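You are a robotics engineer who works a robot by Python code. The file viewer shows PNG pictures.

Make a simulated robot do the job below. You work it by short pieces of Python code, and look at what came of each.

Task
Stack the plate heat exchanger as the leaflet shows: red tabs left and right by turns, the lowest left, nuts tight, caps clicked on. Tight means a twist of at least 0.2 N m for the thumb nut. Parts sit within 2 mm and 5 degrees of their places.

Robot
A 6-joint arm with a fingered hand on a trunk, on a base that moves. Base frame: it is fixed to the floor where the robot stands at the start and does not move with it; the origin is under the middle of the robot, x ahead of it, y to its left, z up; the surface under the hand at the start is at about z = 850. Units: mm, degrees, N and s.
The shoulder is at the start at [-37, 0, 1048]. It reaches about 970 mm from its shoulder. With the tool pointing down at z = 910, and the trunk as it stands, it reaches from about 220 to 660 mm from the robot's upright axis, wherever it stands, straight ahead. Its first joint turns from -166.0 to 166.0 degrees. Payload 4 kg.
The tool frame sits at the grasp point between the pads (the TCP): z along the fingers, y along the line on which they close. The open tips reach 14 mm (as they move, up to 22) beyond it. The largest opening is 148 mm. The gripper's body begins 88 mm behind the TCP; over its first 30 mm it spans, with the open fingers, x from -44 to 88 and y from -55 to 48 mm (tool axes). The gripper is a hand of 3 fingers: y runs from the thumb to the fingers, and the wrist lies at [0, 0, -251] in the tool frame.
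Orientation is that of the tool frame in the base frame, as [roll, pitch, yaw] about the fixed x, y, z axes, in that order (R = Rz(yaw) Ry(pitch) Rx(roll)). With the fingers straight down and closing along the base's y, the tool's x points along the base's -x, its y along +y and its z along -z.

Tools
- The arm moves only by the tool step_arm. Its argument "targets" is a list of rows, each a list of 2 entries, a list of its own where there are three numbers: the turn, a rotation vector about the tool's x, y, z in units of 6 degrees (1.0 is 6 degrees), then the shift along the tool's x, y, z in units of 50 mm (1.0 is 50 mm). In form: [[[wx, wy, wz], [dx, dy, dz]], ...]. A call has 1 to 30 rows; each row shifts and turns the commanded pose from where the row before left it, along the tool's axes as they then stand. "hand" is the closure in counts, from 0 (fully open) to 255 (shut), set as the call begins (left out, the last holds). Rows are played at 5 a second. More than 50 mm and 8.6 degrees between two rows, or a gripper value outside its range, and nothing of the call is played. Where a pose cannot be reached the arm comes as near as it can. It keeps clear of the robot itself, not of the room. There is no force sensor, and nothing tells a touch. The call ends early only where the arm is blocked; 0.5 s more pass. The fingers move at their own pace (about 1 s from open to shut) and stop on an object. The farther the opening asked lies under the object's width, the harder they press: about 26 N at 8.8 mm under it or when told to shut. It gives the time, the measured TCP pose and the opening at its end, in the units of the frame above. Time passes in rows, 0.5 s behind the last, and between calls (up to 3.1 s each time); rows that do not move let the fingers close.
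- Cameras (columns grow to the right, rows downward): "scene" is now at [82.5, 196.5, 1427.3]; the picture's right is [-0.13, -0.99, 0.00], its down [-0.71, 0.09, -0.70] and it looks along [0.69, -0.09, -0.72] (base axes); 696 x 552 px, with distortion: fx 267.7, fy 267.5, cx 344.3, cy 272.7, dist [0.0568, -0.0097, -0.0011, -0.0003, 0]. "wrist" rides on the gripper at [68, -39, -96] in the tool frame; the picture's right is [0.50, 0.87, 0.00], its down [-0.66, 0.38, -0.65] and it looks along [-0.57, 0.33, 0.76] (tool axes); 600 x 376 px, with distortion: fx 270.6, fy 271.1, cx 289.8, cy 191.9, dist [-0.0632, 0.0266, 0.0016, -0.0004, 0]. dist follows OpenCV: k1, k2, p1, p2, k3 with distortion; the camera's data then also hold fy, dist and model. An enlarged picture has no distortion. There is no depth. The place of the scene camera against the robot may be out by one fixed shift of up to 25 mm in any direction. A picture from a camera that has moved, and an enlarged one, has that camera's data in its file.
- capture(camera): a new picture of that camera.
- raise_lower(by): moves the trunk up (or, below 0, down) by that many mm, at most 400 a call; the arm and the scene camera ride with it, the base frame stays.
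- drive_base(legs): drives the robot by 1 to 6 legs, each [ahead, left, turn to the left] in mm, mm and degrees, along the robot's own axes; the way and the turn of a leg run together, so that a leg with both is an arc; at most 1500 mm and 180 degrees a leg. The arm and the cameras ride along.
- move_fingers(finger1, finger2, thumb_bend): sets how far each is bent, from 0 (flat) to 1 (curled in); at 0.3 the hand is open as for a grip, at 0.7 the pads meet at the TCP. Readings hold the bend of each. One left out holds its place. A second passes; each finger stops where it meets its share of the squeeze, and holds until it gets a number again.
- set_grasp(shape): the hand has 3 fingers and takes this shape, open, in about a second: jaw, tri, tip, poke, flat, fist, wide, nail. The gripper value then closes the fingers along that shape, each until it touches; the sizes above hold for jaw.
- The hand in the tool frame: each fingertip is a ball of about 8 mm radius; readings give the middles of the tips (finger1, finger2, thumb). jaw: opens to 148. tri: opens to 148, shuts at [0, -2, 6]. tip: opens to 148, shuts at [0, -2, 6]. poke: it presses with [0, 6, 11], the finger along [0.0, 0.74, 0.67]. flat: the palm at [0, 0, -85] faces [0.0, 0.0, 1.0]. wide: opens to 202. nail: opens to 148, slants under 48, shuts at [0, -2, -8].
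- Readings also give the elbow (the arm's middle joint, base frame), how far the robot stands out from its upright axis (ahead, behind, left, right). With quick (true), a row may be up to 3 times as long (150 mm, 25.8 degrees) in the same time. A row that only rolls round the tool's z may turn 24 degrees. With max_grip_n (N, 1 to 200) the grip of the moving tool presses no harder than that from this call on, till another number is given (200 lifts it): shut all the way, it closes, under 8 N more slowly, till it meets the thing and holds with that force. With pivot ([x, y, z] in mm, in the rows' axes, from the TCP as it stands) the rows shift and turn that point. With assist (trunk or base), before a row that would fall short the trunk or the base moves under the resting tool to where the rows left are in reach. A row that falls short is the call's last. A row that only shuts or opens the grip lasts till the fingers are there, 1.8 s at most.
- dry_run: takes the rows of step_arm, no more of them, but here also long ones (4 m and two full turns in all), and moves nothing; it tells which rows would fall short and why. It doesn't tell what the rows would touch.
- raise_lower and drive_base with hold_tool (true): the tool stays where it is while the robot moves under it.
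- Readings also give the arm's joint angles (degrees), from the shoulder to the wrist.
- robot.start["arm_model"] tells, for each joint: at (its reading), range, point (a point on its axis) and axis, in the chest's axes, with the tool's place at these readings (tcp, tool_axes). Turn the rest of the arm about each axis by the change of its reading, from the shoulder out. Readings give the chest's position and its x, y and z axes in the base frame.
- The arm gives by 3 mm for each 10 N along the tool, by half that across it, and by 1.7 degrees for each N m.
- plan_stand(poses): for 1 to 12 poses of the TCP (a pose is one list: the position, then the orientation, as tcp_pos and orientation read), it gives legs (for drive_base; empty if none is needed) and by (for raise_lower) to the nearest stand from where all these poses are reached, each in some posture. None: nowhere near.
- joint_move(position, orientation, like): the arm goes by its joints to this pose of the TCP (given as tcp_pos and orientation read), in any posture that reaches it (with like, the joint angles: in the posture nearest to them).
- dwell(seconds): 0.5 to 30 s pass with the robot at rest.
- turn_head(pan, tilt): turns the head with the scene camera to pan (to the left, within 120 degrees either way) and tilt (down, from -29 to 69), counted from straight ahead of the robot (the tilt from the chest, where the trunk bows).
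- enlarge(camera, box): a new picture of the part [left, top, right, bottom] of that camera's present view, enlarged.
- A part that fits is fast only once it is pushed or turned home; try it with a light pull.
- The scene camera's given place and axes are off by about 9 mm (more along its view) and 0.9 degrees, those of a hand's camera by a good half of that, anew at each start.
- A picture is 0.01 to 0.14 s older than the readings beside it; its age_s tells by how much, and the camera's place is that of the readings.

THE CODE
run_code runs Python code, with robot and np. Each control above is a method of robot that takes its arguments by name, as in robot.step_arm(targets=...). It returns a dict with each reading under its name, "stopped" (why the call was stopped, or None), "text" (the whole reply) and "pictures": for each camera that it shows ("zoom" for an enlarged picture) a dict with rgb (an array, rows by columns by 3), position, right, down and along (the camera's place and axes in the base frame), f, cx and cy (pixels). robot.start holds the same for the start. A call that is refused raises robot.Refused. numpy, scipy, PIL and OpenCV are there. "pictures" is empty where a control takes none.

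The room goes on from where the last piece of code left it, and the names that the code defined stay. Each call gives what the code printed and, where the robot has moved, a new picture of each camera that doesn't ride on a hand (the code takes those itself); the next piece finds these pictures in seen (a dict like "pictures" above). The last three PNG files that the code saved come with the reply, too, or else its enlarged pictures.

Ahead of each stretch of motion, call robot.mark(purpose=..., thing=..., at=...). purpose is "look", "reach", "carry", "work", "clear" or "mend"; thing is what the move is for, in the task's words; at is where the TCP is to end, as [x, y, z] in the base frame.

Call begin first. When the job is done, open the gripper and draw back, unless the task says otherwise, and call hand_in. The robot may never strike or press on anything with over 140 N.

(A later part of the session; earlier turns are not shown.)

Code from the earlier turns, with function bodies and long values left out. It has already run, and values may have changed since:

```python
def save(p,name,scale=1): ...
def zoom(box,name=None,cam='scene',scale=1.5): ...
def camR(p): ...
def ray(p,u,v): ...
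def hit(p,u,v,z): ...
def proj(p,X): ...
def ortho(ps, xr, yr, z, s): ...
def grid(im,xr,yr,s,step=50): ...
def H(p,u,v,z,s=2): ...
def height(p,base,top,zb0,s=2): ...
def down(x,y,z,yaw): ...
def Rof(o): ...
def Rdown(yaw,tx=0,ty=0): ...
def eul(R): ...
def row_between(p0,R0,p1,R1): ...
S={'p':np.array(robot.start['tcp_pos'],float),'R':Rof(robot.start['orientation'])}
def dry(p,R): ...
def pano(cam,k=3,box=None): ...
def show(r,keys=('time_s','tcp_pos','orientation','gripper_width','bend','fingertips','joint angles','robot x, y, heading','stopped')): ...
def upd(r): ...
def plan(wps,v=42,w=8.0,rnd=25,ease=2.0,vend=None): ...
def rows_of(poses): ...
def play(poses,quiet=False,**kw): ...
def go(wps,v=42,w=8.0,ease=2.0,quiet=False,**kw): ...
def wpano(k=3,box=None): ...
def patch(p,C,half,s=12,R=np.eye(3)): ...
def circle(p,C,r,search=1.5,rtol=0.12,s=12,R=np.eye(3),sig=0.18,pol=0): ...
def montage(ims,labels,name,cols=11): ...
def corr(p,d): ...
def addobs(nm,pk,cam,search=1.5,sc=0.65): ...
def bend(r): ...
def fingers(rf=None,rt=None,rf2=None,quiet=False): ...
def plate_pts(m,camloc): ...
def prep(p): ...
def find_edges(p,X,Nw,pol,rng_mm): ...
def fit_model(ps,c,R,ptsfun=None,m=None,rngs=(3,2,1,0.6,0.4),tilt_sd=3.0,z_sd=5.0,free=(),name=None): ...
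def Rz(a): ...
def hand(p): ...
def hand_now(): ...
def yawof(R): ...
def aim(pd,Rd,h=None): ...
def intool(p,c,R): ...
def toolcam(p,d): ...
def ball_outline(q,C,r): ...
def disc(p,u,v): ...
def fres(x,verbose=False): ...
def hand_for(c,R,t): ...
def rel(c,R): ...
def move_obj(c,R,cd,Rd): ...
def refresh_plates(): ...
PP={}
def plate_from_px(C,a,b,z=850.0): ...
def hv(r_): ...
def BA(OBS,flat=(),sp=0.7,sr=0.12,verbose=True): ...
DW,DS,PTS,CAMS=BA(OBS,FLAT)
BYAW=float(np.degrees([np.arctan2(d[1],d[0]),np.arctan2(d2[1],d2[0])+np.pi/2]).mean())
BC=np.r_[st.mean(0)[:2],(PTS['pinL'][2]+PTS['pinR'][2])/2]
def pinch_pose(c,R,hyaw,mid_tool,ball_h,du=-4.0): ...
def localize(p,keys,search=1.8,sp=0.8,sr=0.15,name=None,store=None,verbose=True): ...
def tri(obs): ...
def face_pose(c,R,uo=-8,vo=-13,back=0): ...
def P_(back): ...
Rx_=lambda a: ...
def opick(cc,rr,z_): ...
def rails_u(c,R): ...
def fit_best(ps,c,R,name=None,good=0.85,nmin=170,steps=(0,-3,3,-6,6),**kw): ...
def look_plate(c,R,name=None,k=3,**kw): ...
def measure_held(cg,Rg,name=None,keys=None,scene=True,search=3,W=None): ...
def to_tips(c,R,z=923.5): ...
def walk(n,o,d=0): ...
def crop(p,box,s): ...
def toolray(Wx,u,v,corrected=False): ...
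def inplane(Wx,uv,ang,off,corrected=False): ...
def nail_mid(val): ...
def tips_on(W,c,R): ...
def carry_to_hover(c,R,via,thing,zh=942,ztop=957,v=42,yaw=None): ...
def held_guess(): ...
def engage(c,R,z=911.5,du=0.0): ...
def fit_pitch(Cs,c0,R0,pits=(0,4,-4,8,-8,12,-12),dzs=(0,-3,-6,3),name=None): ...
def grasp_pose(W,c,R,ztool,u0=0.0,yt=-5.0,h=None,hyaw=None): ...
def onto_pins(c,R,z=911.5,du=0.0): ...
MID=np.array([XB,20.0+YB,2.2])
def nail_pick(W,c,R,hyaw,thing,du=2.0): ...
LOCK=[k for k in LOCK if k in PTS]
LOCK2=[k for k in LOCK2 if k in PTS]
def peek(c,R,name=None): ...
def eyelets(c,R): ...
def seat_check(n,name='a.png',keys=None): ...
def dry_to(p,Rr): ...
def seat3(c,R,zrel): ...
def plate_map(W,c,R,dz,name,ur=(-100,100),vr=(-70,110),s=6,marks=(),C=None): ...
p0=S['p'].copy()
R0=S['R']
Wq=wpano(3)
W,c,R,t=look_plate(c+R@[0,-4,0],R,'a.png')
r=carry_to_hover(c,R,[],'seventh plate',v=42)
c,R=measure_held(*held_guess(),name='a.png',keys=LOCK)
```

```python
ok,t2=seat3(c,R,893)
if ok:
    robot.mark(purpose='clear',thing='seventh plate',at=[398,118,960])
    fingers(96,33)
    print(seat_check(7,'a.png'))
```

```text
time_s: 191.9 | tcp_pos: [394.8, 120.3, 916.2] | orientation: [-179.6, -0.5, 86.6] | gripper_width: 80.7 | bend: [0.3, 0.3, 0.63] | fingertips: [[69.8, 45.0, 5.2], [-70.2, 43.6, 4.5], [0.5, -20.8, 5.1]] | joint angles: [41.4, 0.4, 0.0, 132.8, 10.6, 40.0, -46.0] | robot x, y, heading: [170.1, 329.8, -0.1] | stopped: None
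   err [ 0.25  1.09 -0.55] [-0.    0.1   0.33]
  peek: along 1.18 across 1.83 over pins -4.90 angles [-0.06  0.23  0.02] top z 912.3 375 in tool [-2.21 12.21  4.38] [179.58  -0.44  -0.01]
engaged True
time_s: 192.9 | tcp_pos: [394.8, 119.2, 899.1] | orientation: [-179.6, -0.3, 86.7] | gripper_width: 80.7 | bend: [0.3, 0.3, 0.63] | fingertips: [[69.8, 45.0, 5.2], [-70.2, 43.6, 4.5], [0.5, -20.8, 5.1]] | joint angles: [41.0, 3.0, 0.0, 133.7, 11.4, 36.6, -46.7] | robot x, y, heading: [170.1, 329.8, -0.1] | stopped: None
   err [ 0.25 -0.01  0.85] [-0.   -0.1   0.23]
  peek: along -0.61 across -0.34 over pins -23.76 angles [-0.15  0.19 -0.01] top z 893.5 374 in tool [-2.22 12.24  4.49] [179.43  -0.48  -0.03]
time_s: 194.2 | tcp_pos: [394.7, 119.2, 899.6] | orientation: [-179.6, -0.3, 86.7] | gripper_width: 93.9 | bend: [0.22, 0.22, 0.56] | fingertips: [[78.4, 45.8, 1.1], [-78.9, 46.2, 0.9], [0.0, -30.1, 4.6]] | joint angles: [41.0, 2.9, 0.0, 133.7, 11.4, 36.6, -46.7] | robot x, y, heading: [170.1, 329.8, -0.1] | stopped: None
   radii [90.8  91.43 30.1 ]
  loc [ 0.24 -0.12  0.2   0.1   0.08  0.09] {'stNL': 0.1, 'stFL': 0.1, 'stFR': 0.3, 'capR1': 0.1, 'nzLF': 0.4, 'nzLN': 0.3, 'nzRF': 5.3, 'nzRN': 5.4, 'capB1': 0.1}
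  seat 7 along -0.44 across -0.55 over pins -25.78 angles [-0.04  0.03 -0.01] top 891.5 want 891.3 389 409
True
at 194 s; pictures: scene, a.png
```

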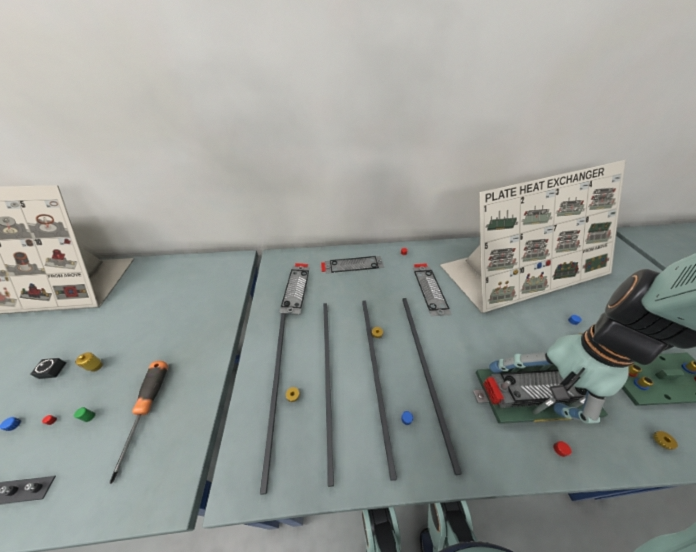

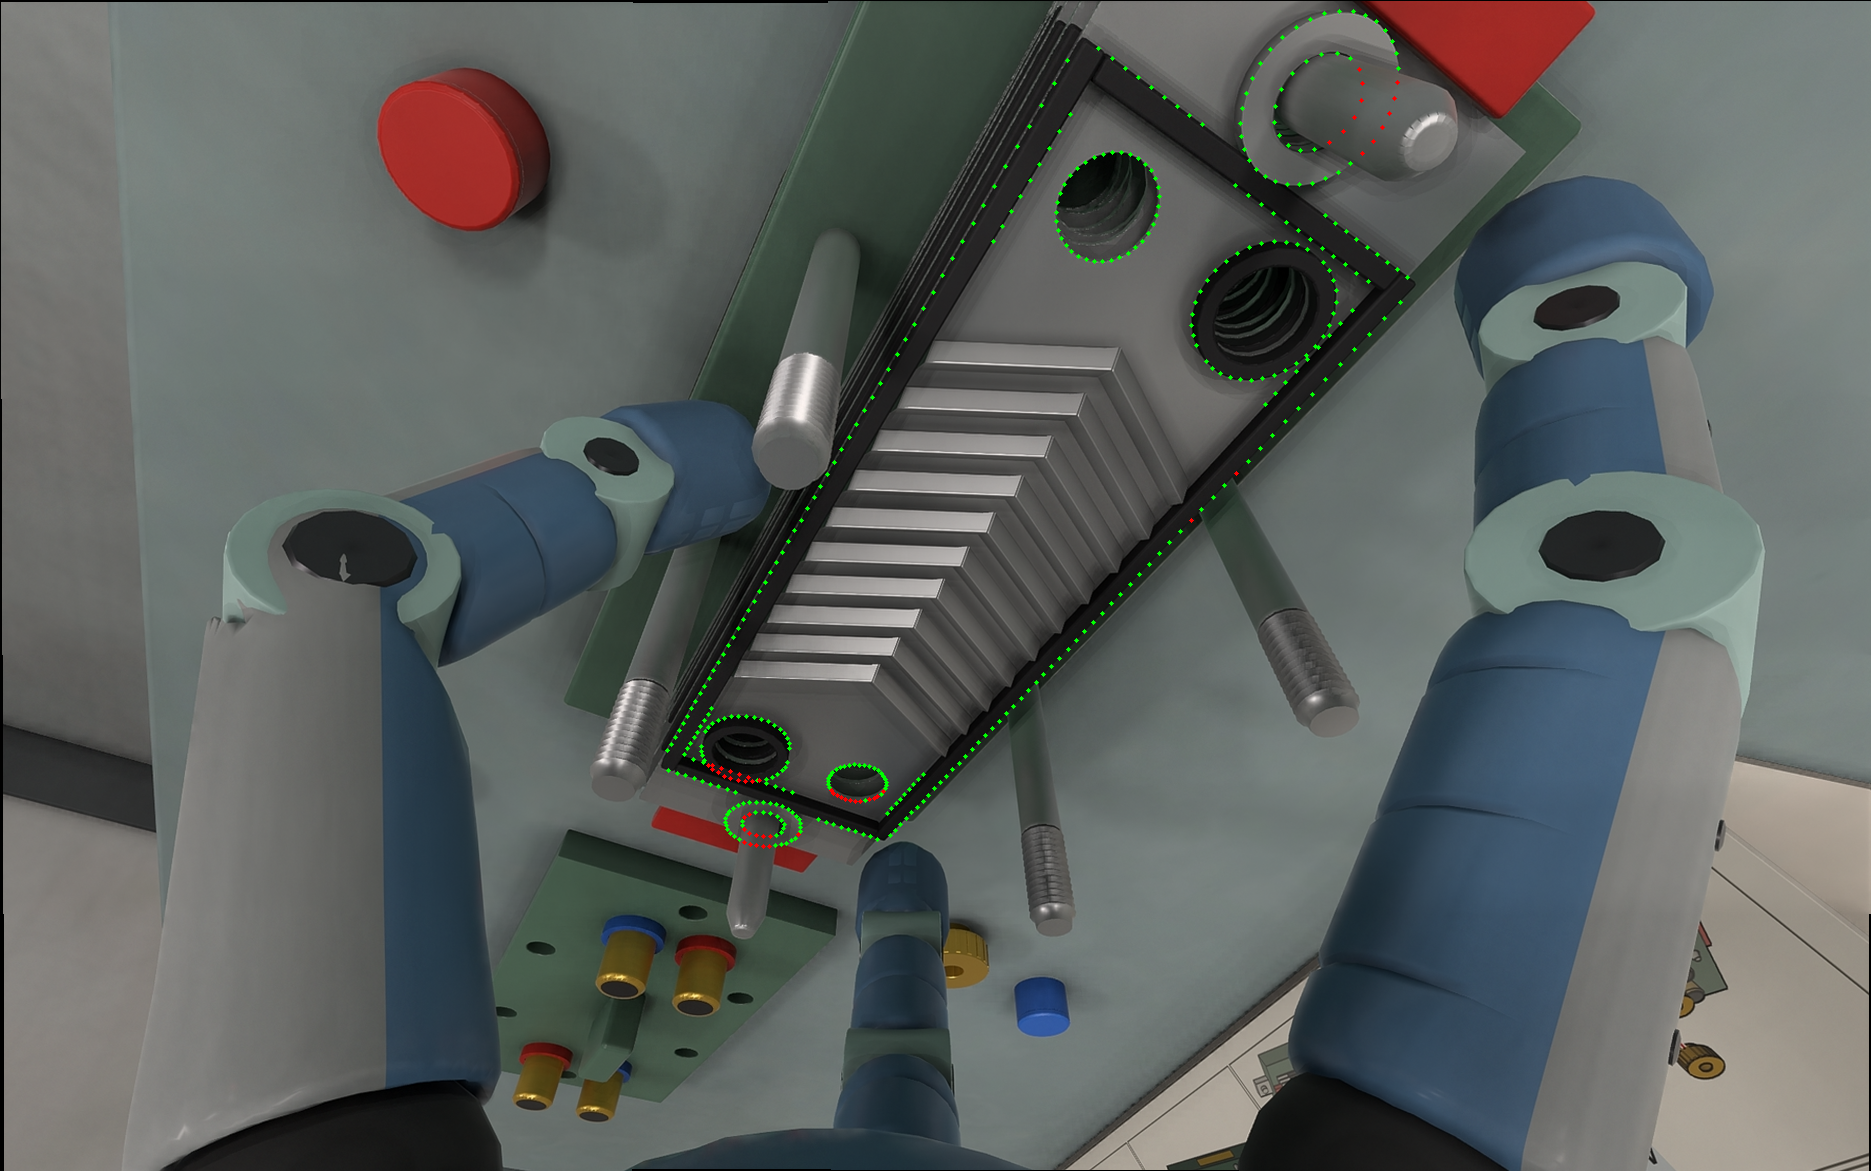

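```python
p0=S['p'].copy()
r=go([(p0+[3,0,10],S['R'],12),(np.r_[p0[:2]+[3,0],955],S['R'],30)],ease=1.2,quiet=True,max_grip_n=200)
cH,RH=PP['H']
pd,Rd=pinch_pose(cH,RH,87,MID,9.0+20,du=-2.0); pg,Rg=aim(pd,Rd); print(pg,eul(Rg))
robot.mark(purpose='reach',thing='eighth plate',at=[float(v) for v in (pg-[0,0,20]).round()])
p0=S['p'].copy()
ps=plan([(p0+[25,18,10],S['R']),(np.r_[570,225,955],Rg),(pg+[-15,2,35],Rg),(pg,Rg,20)],ease=2.0,v=38)
d=robot.dry_run(targets=rows_of(ps))['text']; print(len(ps),d); assert 'every row' in d
r=play(ps,hand=143)
W,c,R,t=look_plate(cH,RH,'a.png'); print(tips_on(W,c,R))
```

```text
[681.13 223.46 884.41] [-173.89   -0.15   87.68]
12 every row is in reach
fingertips at the last pose, as now bent (base frame): [[730.0, 300.0, 877.0], [724.0, 142.0, 878.0], [650.0, 224.0, 883.0]]
time_s: 198.1 | tcp_pos: [682.5, 221.5, 883.0] | orientation: [-173.8, 0.0, 87.6] | gripper_width: 64.2 | bend: [0.53, 0.53, 0.47] | fingertips: [[35.5, 20.4, 2.3], [-34.9, 21.6, 2.1], [-0.5, -41.5, 2.9]] | joint angles: [10.9, 32.4, 0.0, 82.1, 1.2, 61.4, -9.2] | robot x, y, heading: [170.1, 329.8, -0.1] | stopped: None
   err [ 1.37 -1.96 -1.41] [ 0.09 -0.14  0.09]
  plate [704.86 221.32 853.11] [-0.11 -0.14 -2.42] 352 352 in tool [ 0.45 24.58 27.67] [179.8    6.28  90.1 ] hand-cmd [ 2.24 -1.78 -1.17]
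[[ -1.44  34.95  25.8 ]
 [ -0.11 -35.45  25.61]
 [-62.98  -1.17  31.84]]
at 198 s; pictures: scene, a.png
```

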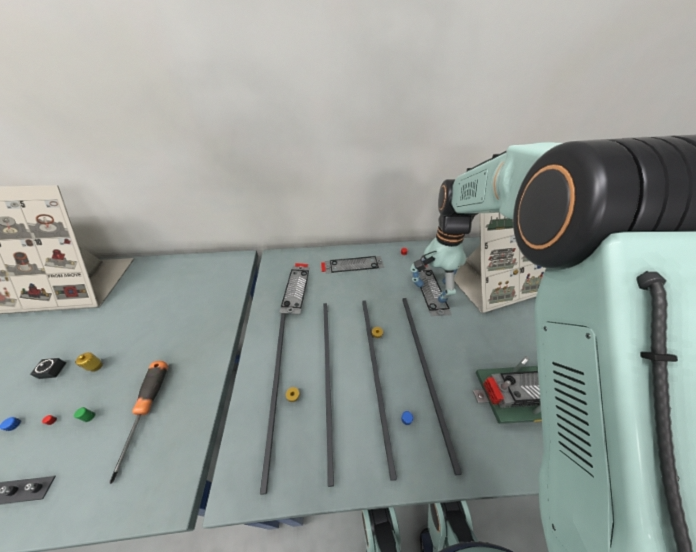

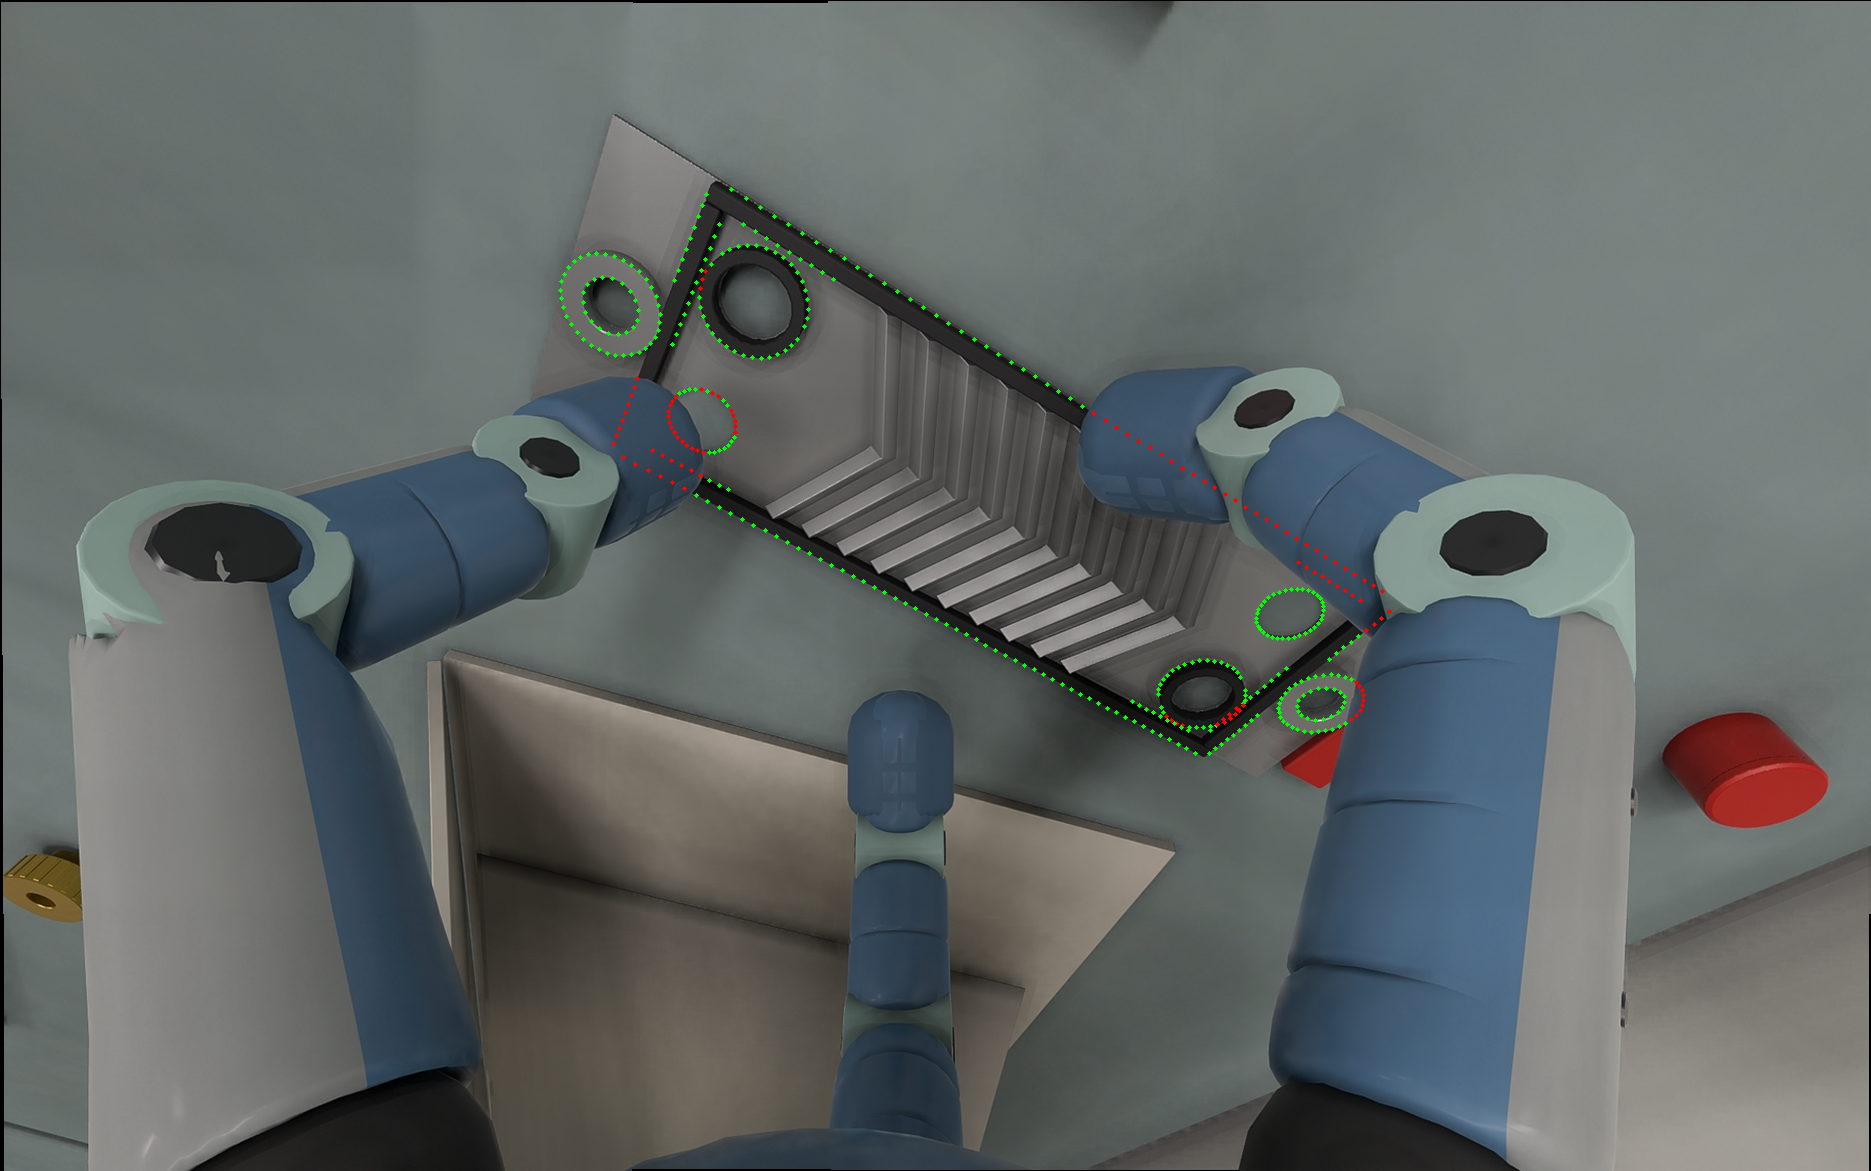

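```python
WH=W
W,c,R,t=nail_pick(W,c,R,87,'eighth plate',du=-4.0)
```

```text
[ -2.46   1.15 -22.98]
  plate [704.24 222.34 853.3 ] [-0.31 -0.11 -2.34] 305 313 in tool [-1.8  25.73  7.18] [179.71   5.91  90.12] hand-cmd [0.78 0.49 1.61]
[[ -4.87  37.26   5.6 ]
 [ -4.57 -33.05   6.82]
 [-66.43   1.11  11.19]]
time_s: 201.1 | tcp_pos: [678.3, 224.1, 857.9] | orientation: [-174.0, 0.0, 87.7] | gripper_width: 54.9 | bend: [0.58, 0.58, 0.52] | fingertips: [[30.3, 13.9, -3.8], [-32.7, 14.1, -3.7], [0.1, -30.2, -3.0]] | joint angles: [10.6, 33.9, 0.0, 84.1, 1.2, 57.8, -9.1] | robot x, y, heading: [170.1, 329.8, -0.1] | stopped: None
   err [-0.37 -0.51 -0.54] [ 0.02 -0.05 -0.12]
  plate [699.97 222.87 853.4 ] [-0.25 -0.04 -2.56] 292 299 in tool [-1.25 20.58  2.04] [179.84   6.09  90.21] hand-cmd [ 1.12  0.35 -0.84]
[[ -6.14  31.51   6.62]
 [ -5.72 -31.49   6.3 ]
 [-49.97   1.14  10.4 ]]
time_s: 202.5 | tcp_pos: [678.7, 224.3, 871.9] | orientation: [-174.0, 0.0, 87.7] | gripper_width: 54.9 | bend: [0.58, 0.57, 0.5] | fingertips: [[32.1, 15.5, -4.5], [-32.4, 15.6, -3.5], [-0.3, -34.5, -0.9]] | joint angles: [10.7, 32.6, 0.0, 83.7, 1.2, 59.5, -9.1] | robot x, y, heading: [170.1, 329.8, -0.1] | stopped: None
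   err [ 0.03 -0.31 -1.54] [ 0.02 -0.05 -0.12]
  plate [700.88 222.34 868.22] [ 0.75 -0.47 -2.79] 270 286 in tool [-1.48 22.19  2.48] [-179.18    6.31   90.44] hand-cmd [ 0.46  0.11 -0.49]
[[ -6.14  33.64   7.22]
 [ -5.66 -30.87   7.08]
 [-55.99   0.88   9.58]]
at 202 s; pictures: scene, a.png
```

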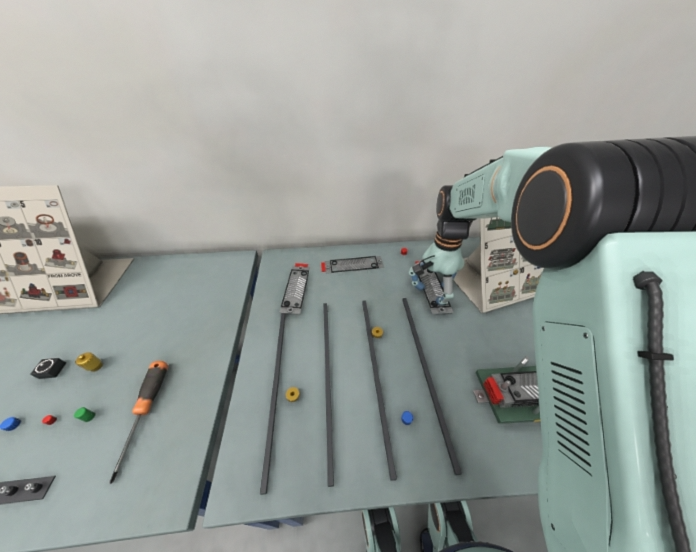

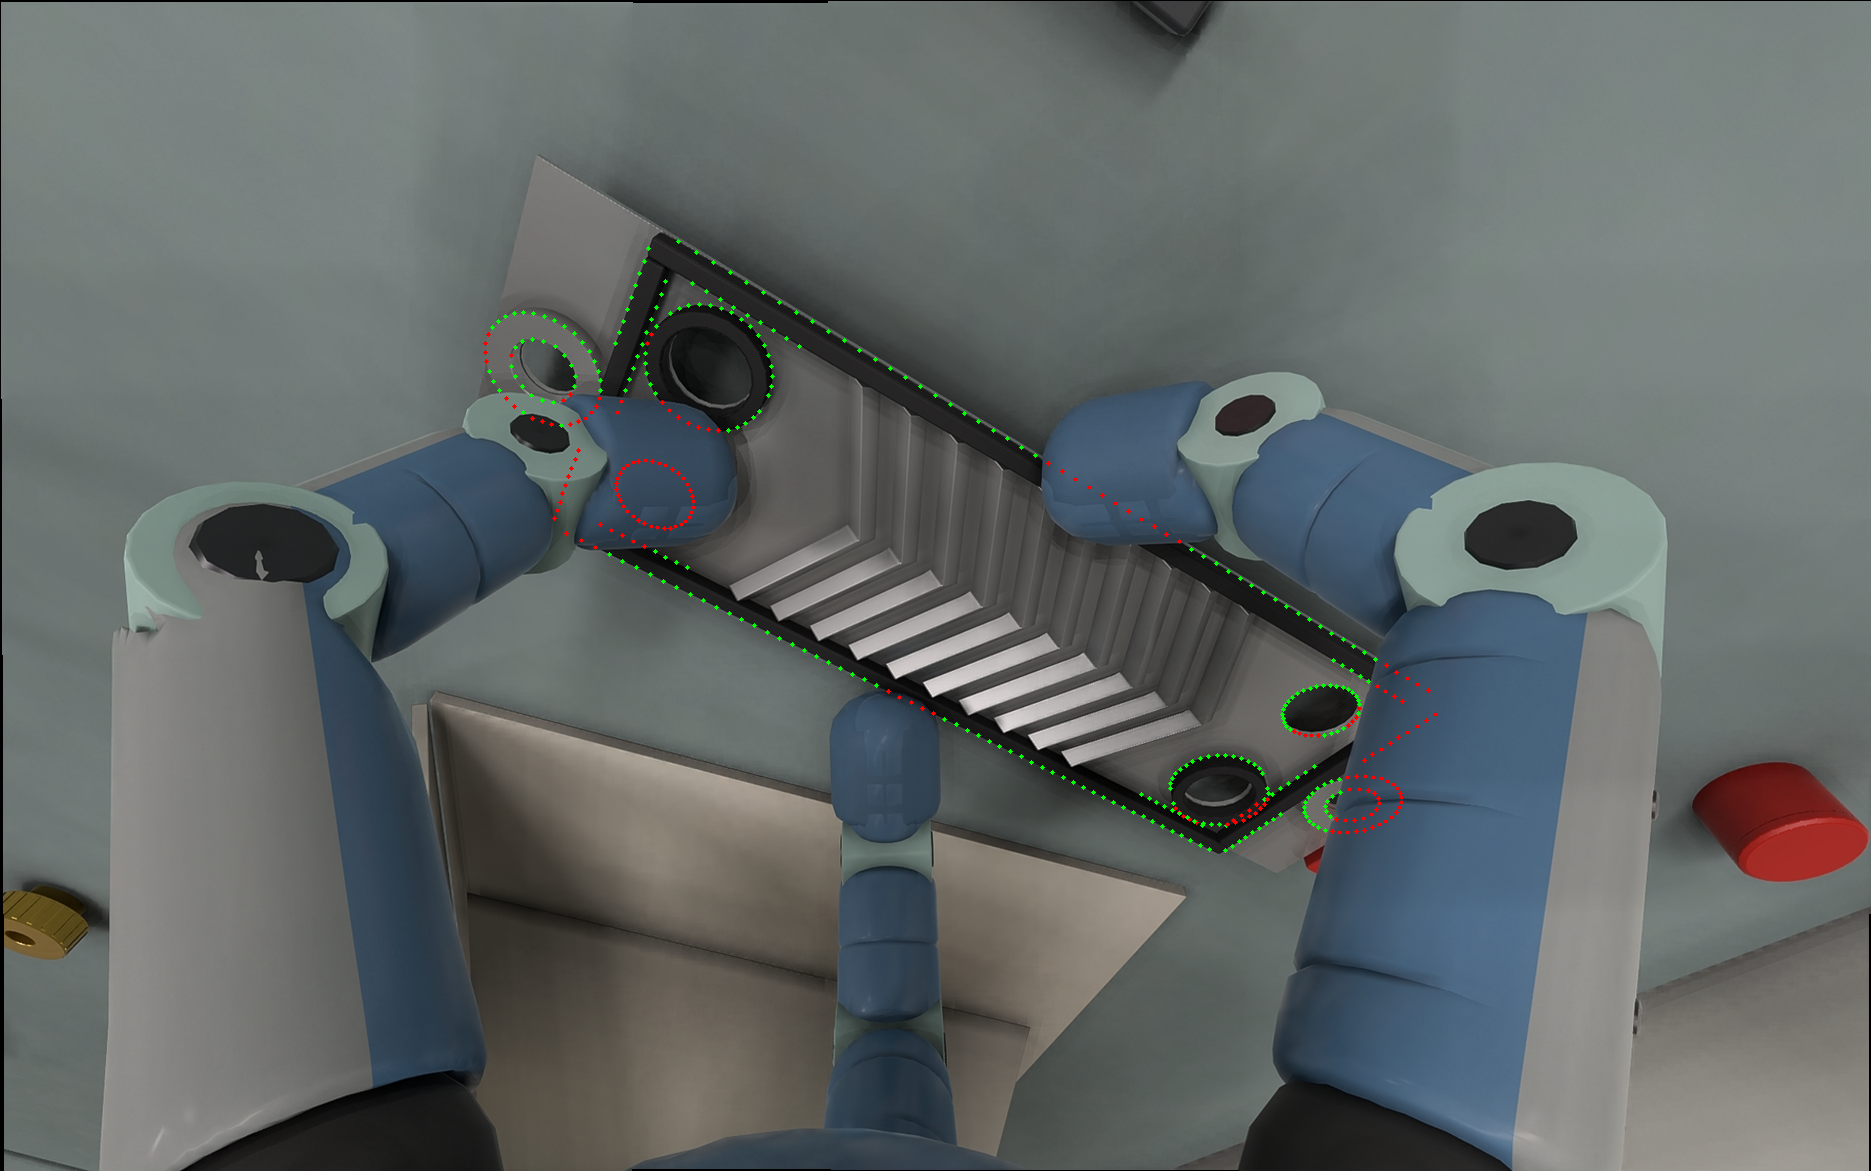

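```python
for k in('e3N','e3F'): PTS.pop(k,None)
LOCK2=[k for k in LOCK2 if k in PTS]
def carry_path(c,R,pts,thing,v=36,w=7.0):
    """pts: [(centre, yaw, speed)] of the held thing"""
    wps=[move_obj(c,R,np.array(q,float),Rz(y))+(vv or v,) for q,y,vv in pts]
    robot.mark(purpose='carry',thing=thing,at=[float(a) for a in wps[-1][0].round()])
    ps=plan(wps,v=v,w=w); dd=robot.dry_run(targets=rows_of(ps)[:30])['text']; assert 'every row' in dd,dd
    print(len(ps),'rows'); return play(ps)
y0=yawof(R); yE=BYAW-180
r=carry_path(c,R,[([c[0]-8,c[1]+3,900],y0,22),([590,228,955],y0-15,30),([432,127,957],yE+4,None),([BC[0],BC[1],942],yE,18)],'eighth plate')
LOCK3=['stNL','stNR','stFL','stFR','capR1','nut2','nzLF','nzLN','lugR','lugL','nut1']
c,R=measure_held(*held_guess(),name='a.png',keys=LOCK3); print(S['ok'])
```

```text
20 rows
time_s: 207.0 | tcp_pos: [410.7, 140.3, 949.2] | orientation: [-173.6, 1.0, -2.6] | gripper_width: 54.8 | bend: [0.59, 0.58, 0.53] | fingertips: [[31.2, 11.5, -5.3], [-32.5, 13.3, -4.1], [0.0, -27.1, -4.7]] | joint angles: [40.9, -0.8, 0.0, 127.7, 14.4, 50.9, 42.2] | robot x, y, heading: [170.1, 329.8, -0.1] | stopped: None
   err [0.64 1.73 1.82] [-0.05 -0.32 -0.25]
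  loc [ 0.99 -0.83 -1.97  0.2   0.15  0.13] {'stNL': 1.2, 'stNR': 22.7, 'stFL': 39.1, 'capR1': 11.8, 'nut2': 0.5, 'nzLF': 0.5, 'nzLN': 24.3, 'lugL': 1.0}
  wrist: along 3.96 across -3.66 over pins 26.98 angles [   0.01    1.58 -179.51] 268 299 in tool [-1.21 19.01  2.31] [-179.17    4.66   90.09]
  scene: along 4.57 across -4.12 over pins 26.98 angles [   0.02    1.5  -179.45] 272 287
True
at 207 s; pictures: scene, a.png
```

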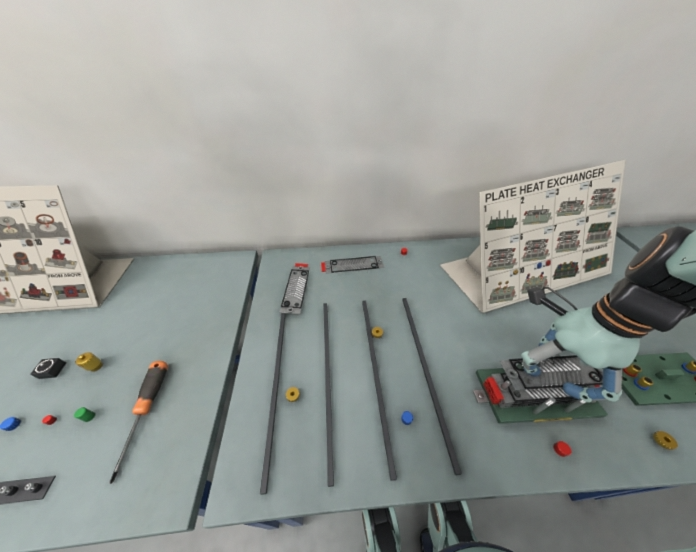

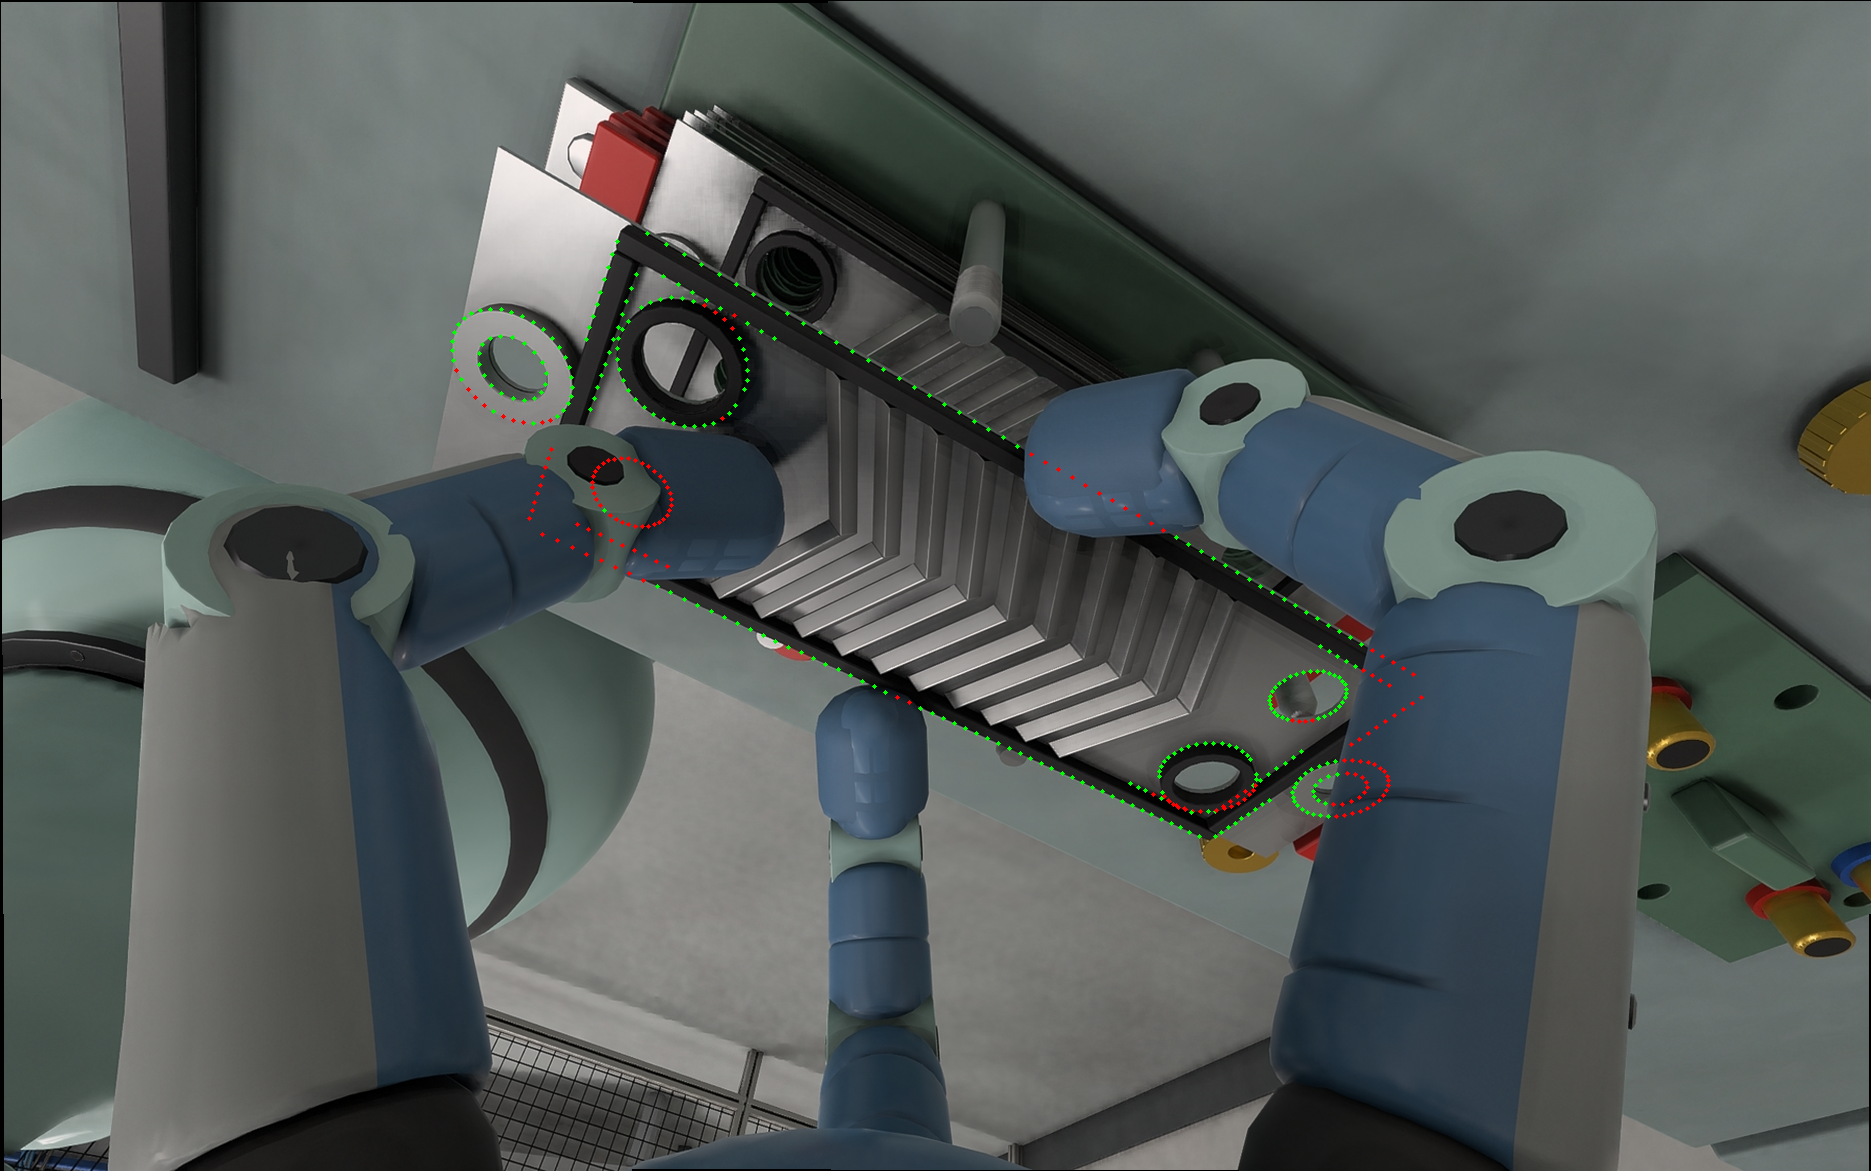

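```python
r=to_tips(c+Rz(BYAW)@[0.3,-0.2,0],R,z=924.5)
c,R=measure_held(*held_guess(),name='a.png',keys=LOCK3); print(S['ok']); eyelets(c,R)
_=localize(corr(S['W'],DW),LOCK3,search=3,sp=1.5,sr=0.2,name='c.png')
```

```text
time_s: 208.5 | tcp_pos: [408.4, 133.6, 927.4] | orientation: [-175.2, 0.7, -3.4] | gripper_width: 36.8 | bend: [0.59, 0.58, 0.54] | fingertips: [[31.2, 11.5, -5.3], [-32.5, 13.3, -4.1], [0.1, -26.0, -4.2]] | joint angles: [40.8, 0.8, 0.0, 129.9, 14.2, 45.9, 42.5] | robot x, y, heading: [170.1, 329.8, -0.1] | stopped: None
   err [ 2.27 -1.03  0.23] [-0.07  0.02  0.01]
  loc [ 1.34 -0.69  0.16 -0.01  0.03  0.07] {'stNL': 0.3, 'stNR': 0.4, 'stFL': 0.4, 'capR1': 3.9, 'nut2': 0.7, 'nzLF': 0.7, 'nzLN': 1.2, 'lugR': 21.1, 'lugL': 6.7}
  wrist: along -1.27 across 0.40 over pins 6.86 angles [   0.44    0.22 -179.48] 266 294 in tool [-1.48 18.7   2.17] [-178.93    4.59   89.27]
  scene: along -0.63 across 0.40 over pins 6.87 angles [   0.45    0.17 -179.43] 233 259
True
    pinL eyelet-pin [-1.44  1.03  7.08]
    pinR eyelet-pin [-1.39 -0.5   6.64]
  loc [ 1.34 -0.69  0.16 -0.01  0.03  0.07] {'stNL': 0.3, 'stNR': 0.4, 'stFL': 0.4, 'capR1': 3.9, 'nut2': 0.7, 'nzLF': 0.7, 'nzLN': 1.2, 'lugR': 21.1, 'lugL': 6.7}
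at 208 s; pictures: scene, a.png, c.png
```

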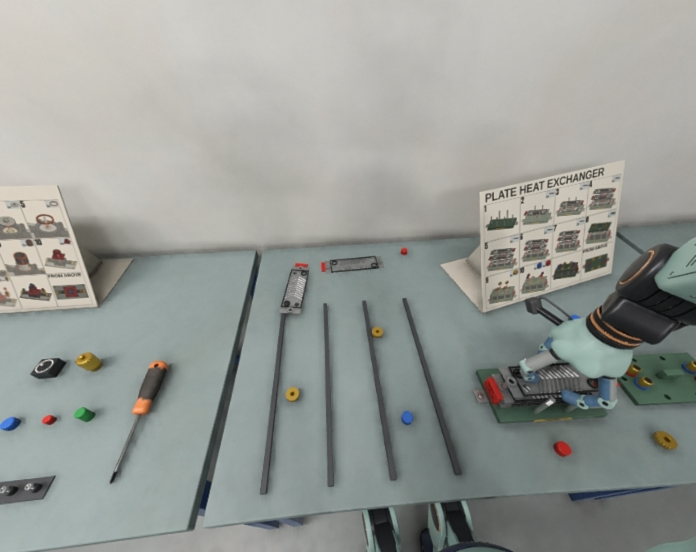

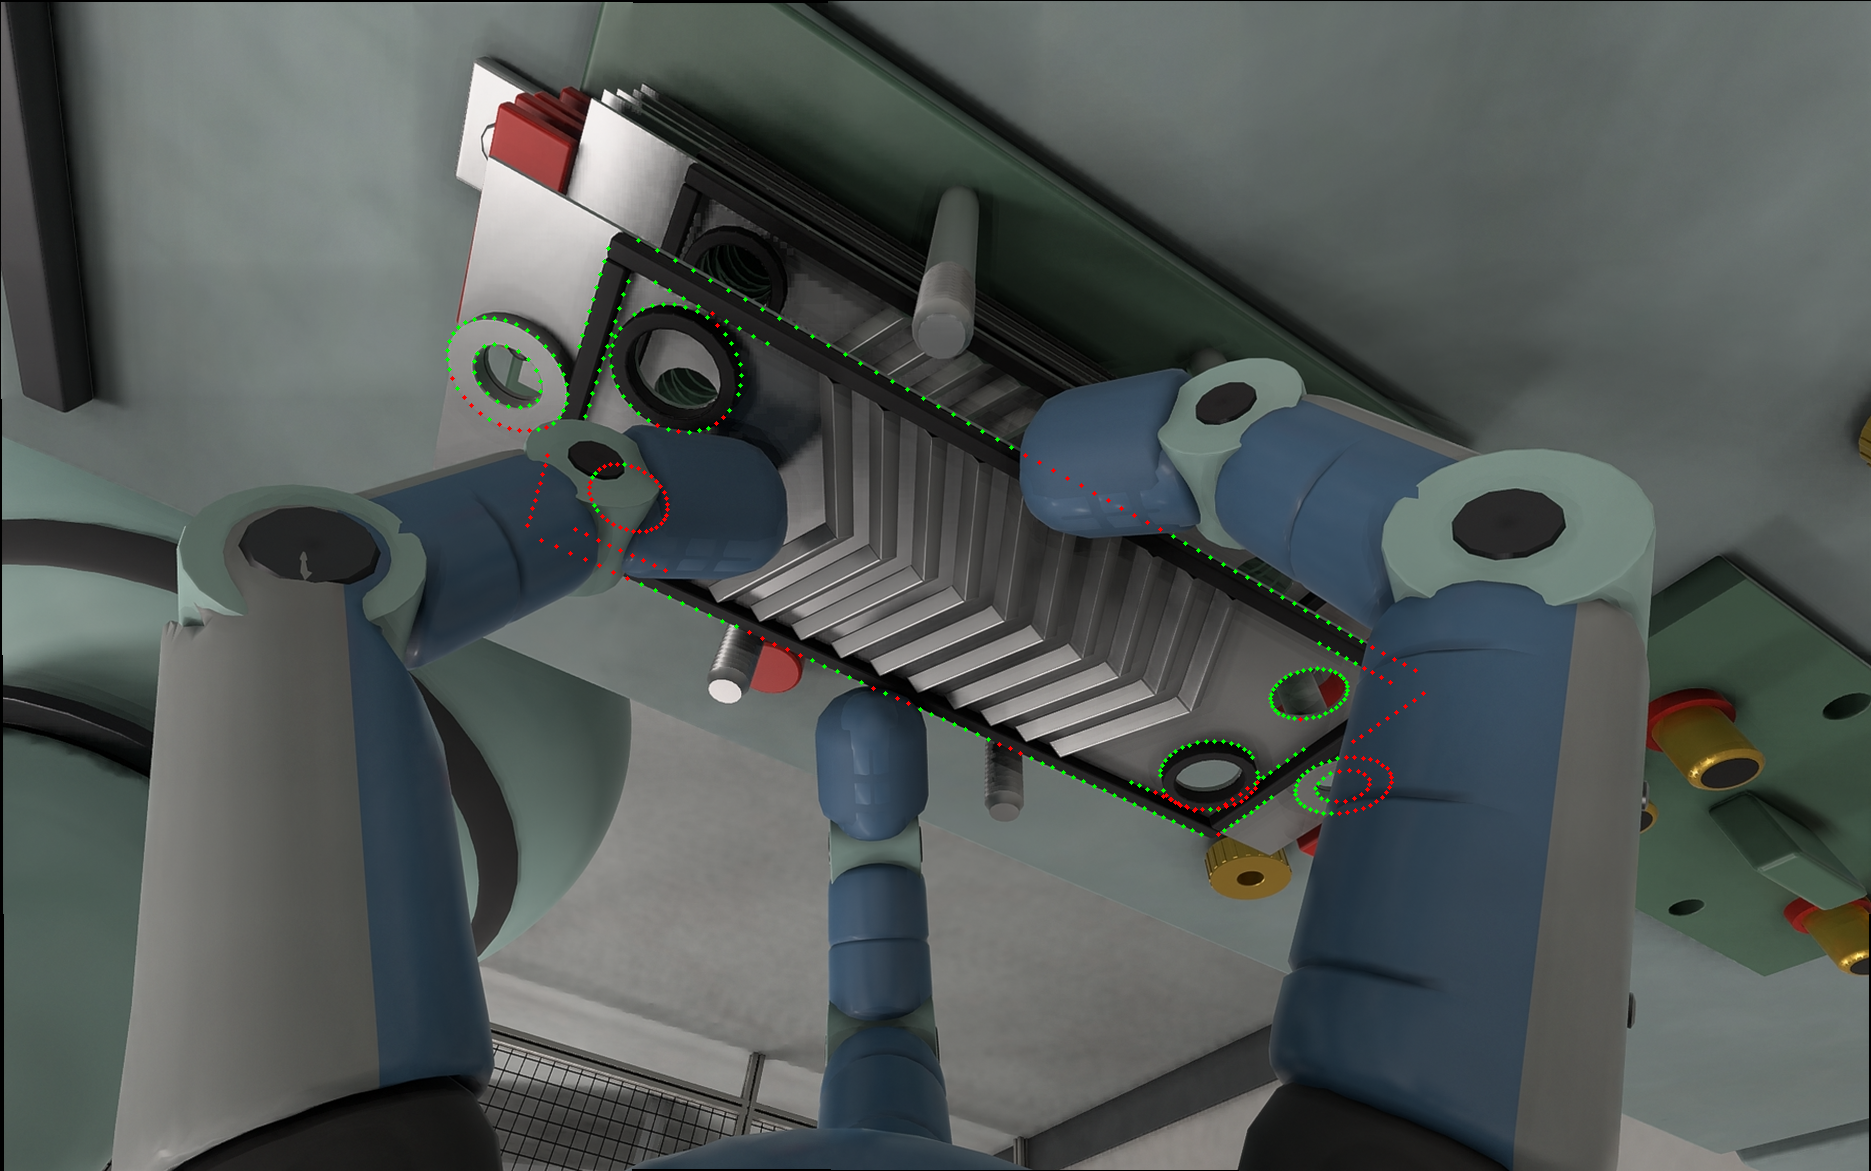

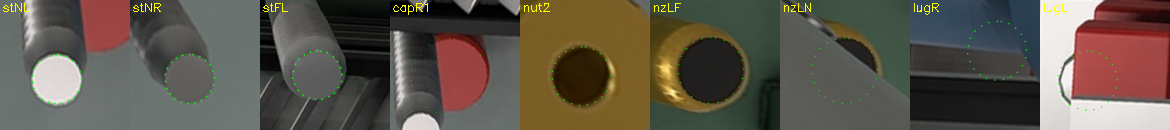

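```python
r=engage(c,R,z=910.5,du=0.0)
c2,R2,t2,i=peek(c,R); c3,R3=measure_held(c2,R2,name='a.png',keys=LOCK3,scene=False); eyelets(c3,R3); print(tips_on(S['W'],c2,R2))
```

```text
time_s: 209.7 | tcp_pos: [407.0, 135.0, 912.8] | orientation: [-175.1, 1.3, -3.9] | gripper_width: 54.7 | bend: [0.59, 0.58, 0.53] | fingertips: [[31.2, 12.7, -5.5], [-32.5, 13.3, -4.1], [0.0, -27.3, -4.0]] | joint angles: [40.2, 2.7, 0.0, 130.7, 14.4, 43.5, 43.0] | robot x, y, heading: [170.1, 329.8, -0.1] | stopped: None
   err [ 0.2  -0.89 -0.7 ] [ 0.26 -0.15  0.  ]
  peek: along -0.28 across 2.54 over pins -10.09 angles [ -0.74   1.05 179.98] top z 907.2 254 in tool [-1.06 18.5   3.36] [-179.51    3.87   89.29]
  loc [ 0.09 -0.81 -2.08  0.06  0.13  0.03] {'stNL': 0.1, 'stNR': 0.2, 'stFL': 0.1, 'capR1': 4.4, 'nut2': 0.5, 'nzLF': 0.6, 'nzLN': 0.8, 'lugL': 13.7}
  wrist: along 0.30 across 0.49 over pins -9.11 angles [  -0.63    0.97 -179.96] 250 288 in tool [-1.07 18.5   3.37] [-179.51    3.88   89.29]
    pinL eyelet-pin [ 0.11  0.44 -7.84]
    pinR eyelet-pin [  0.18   0.26 -10.38]
[[ -4.79  32.41   8.93]
 [ -5.08 -31.3    8.09]
 [-45.19   1.72  10.42]]
at 210 s; pictures: scene, a.png
```

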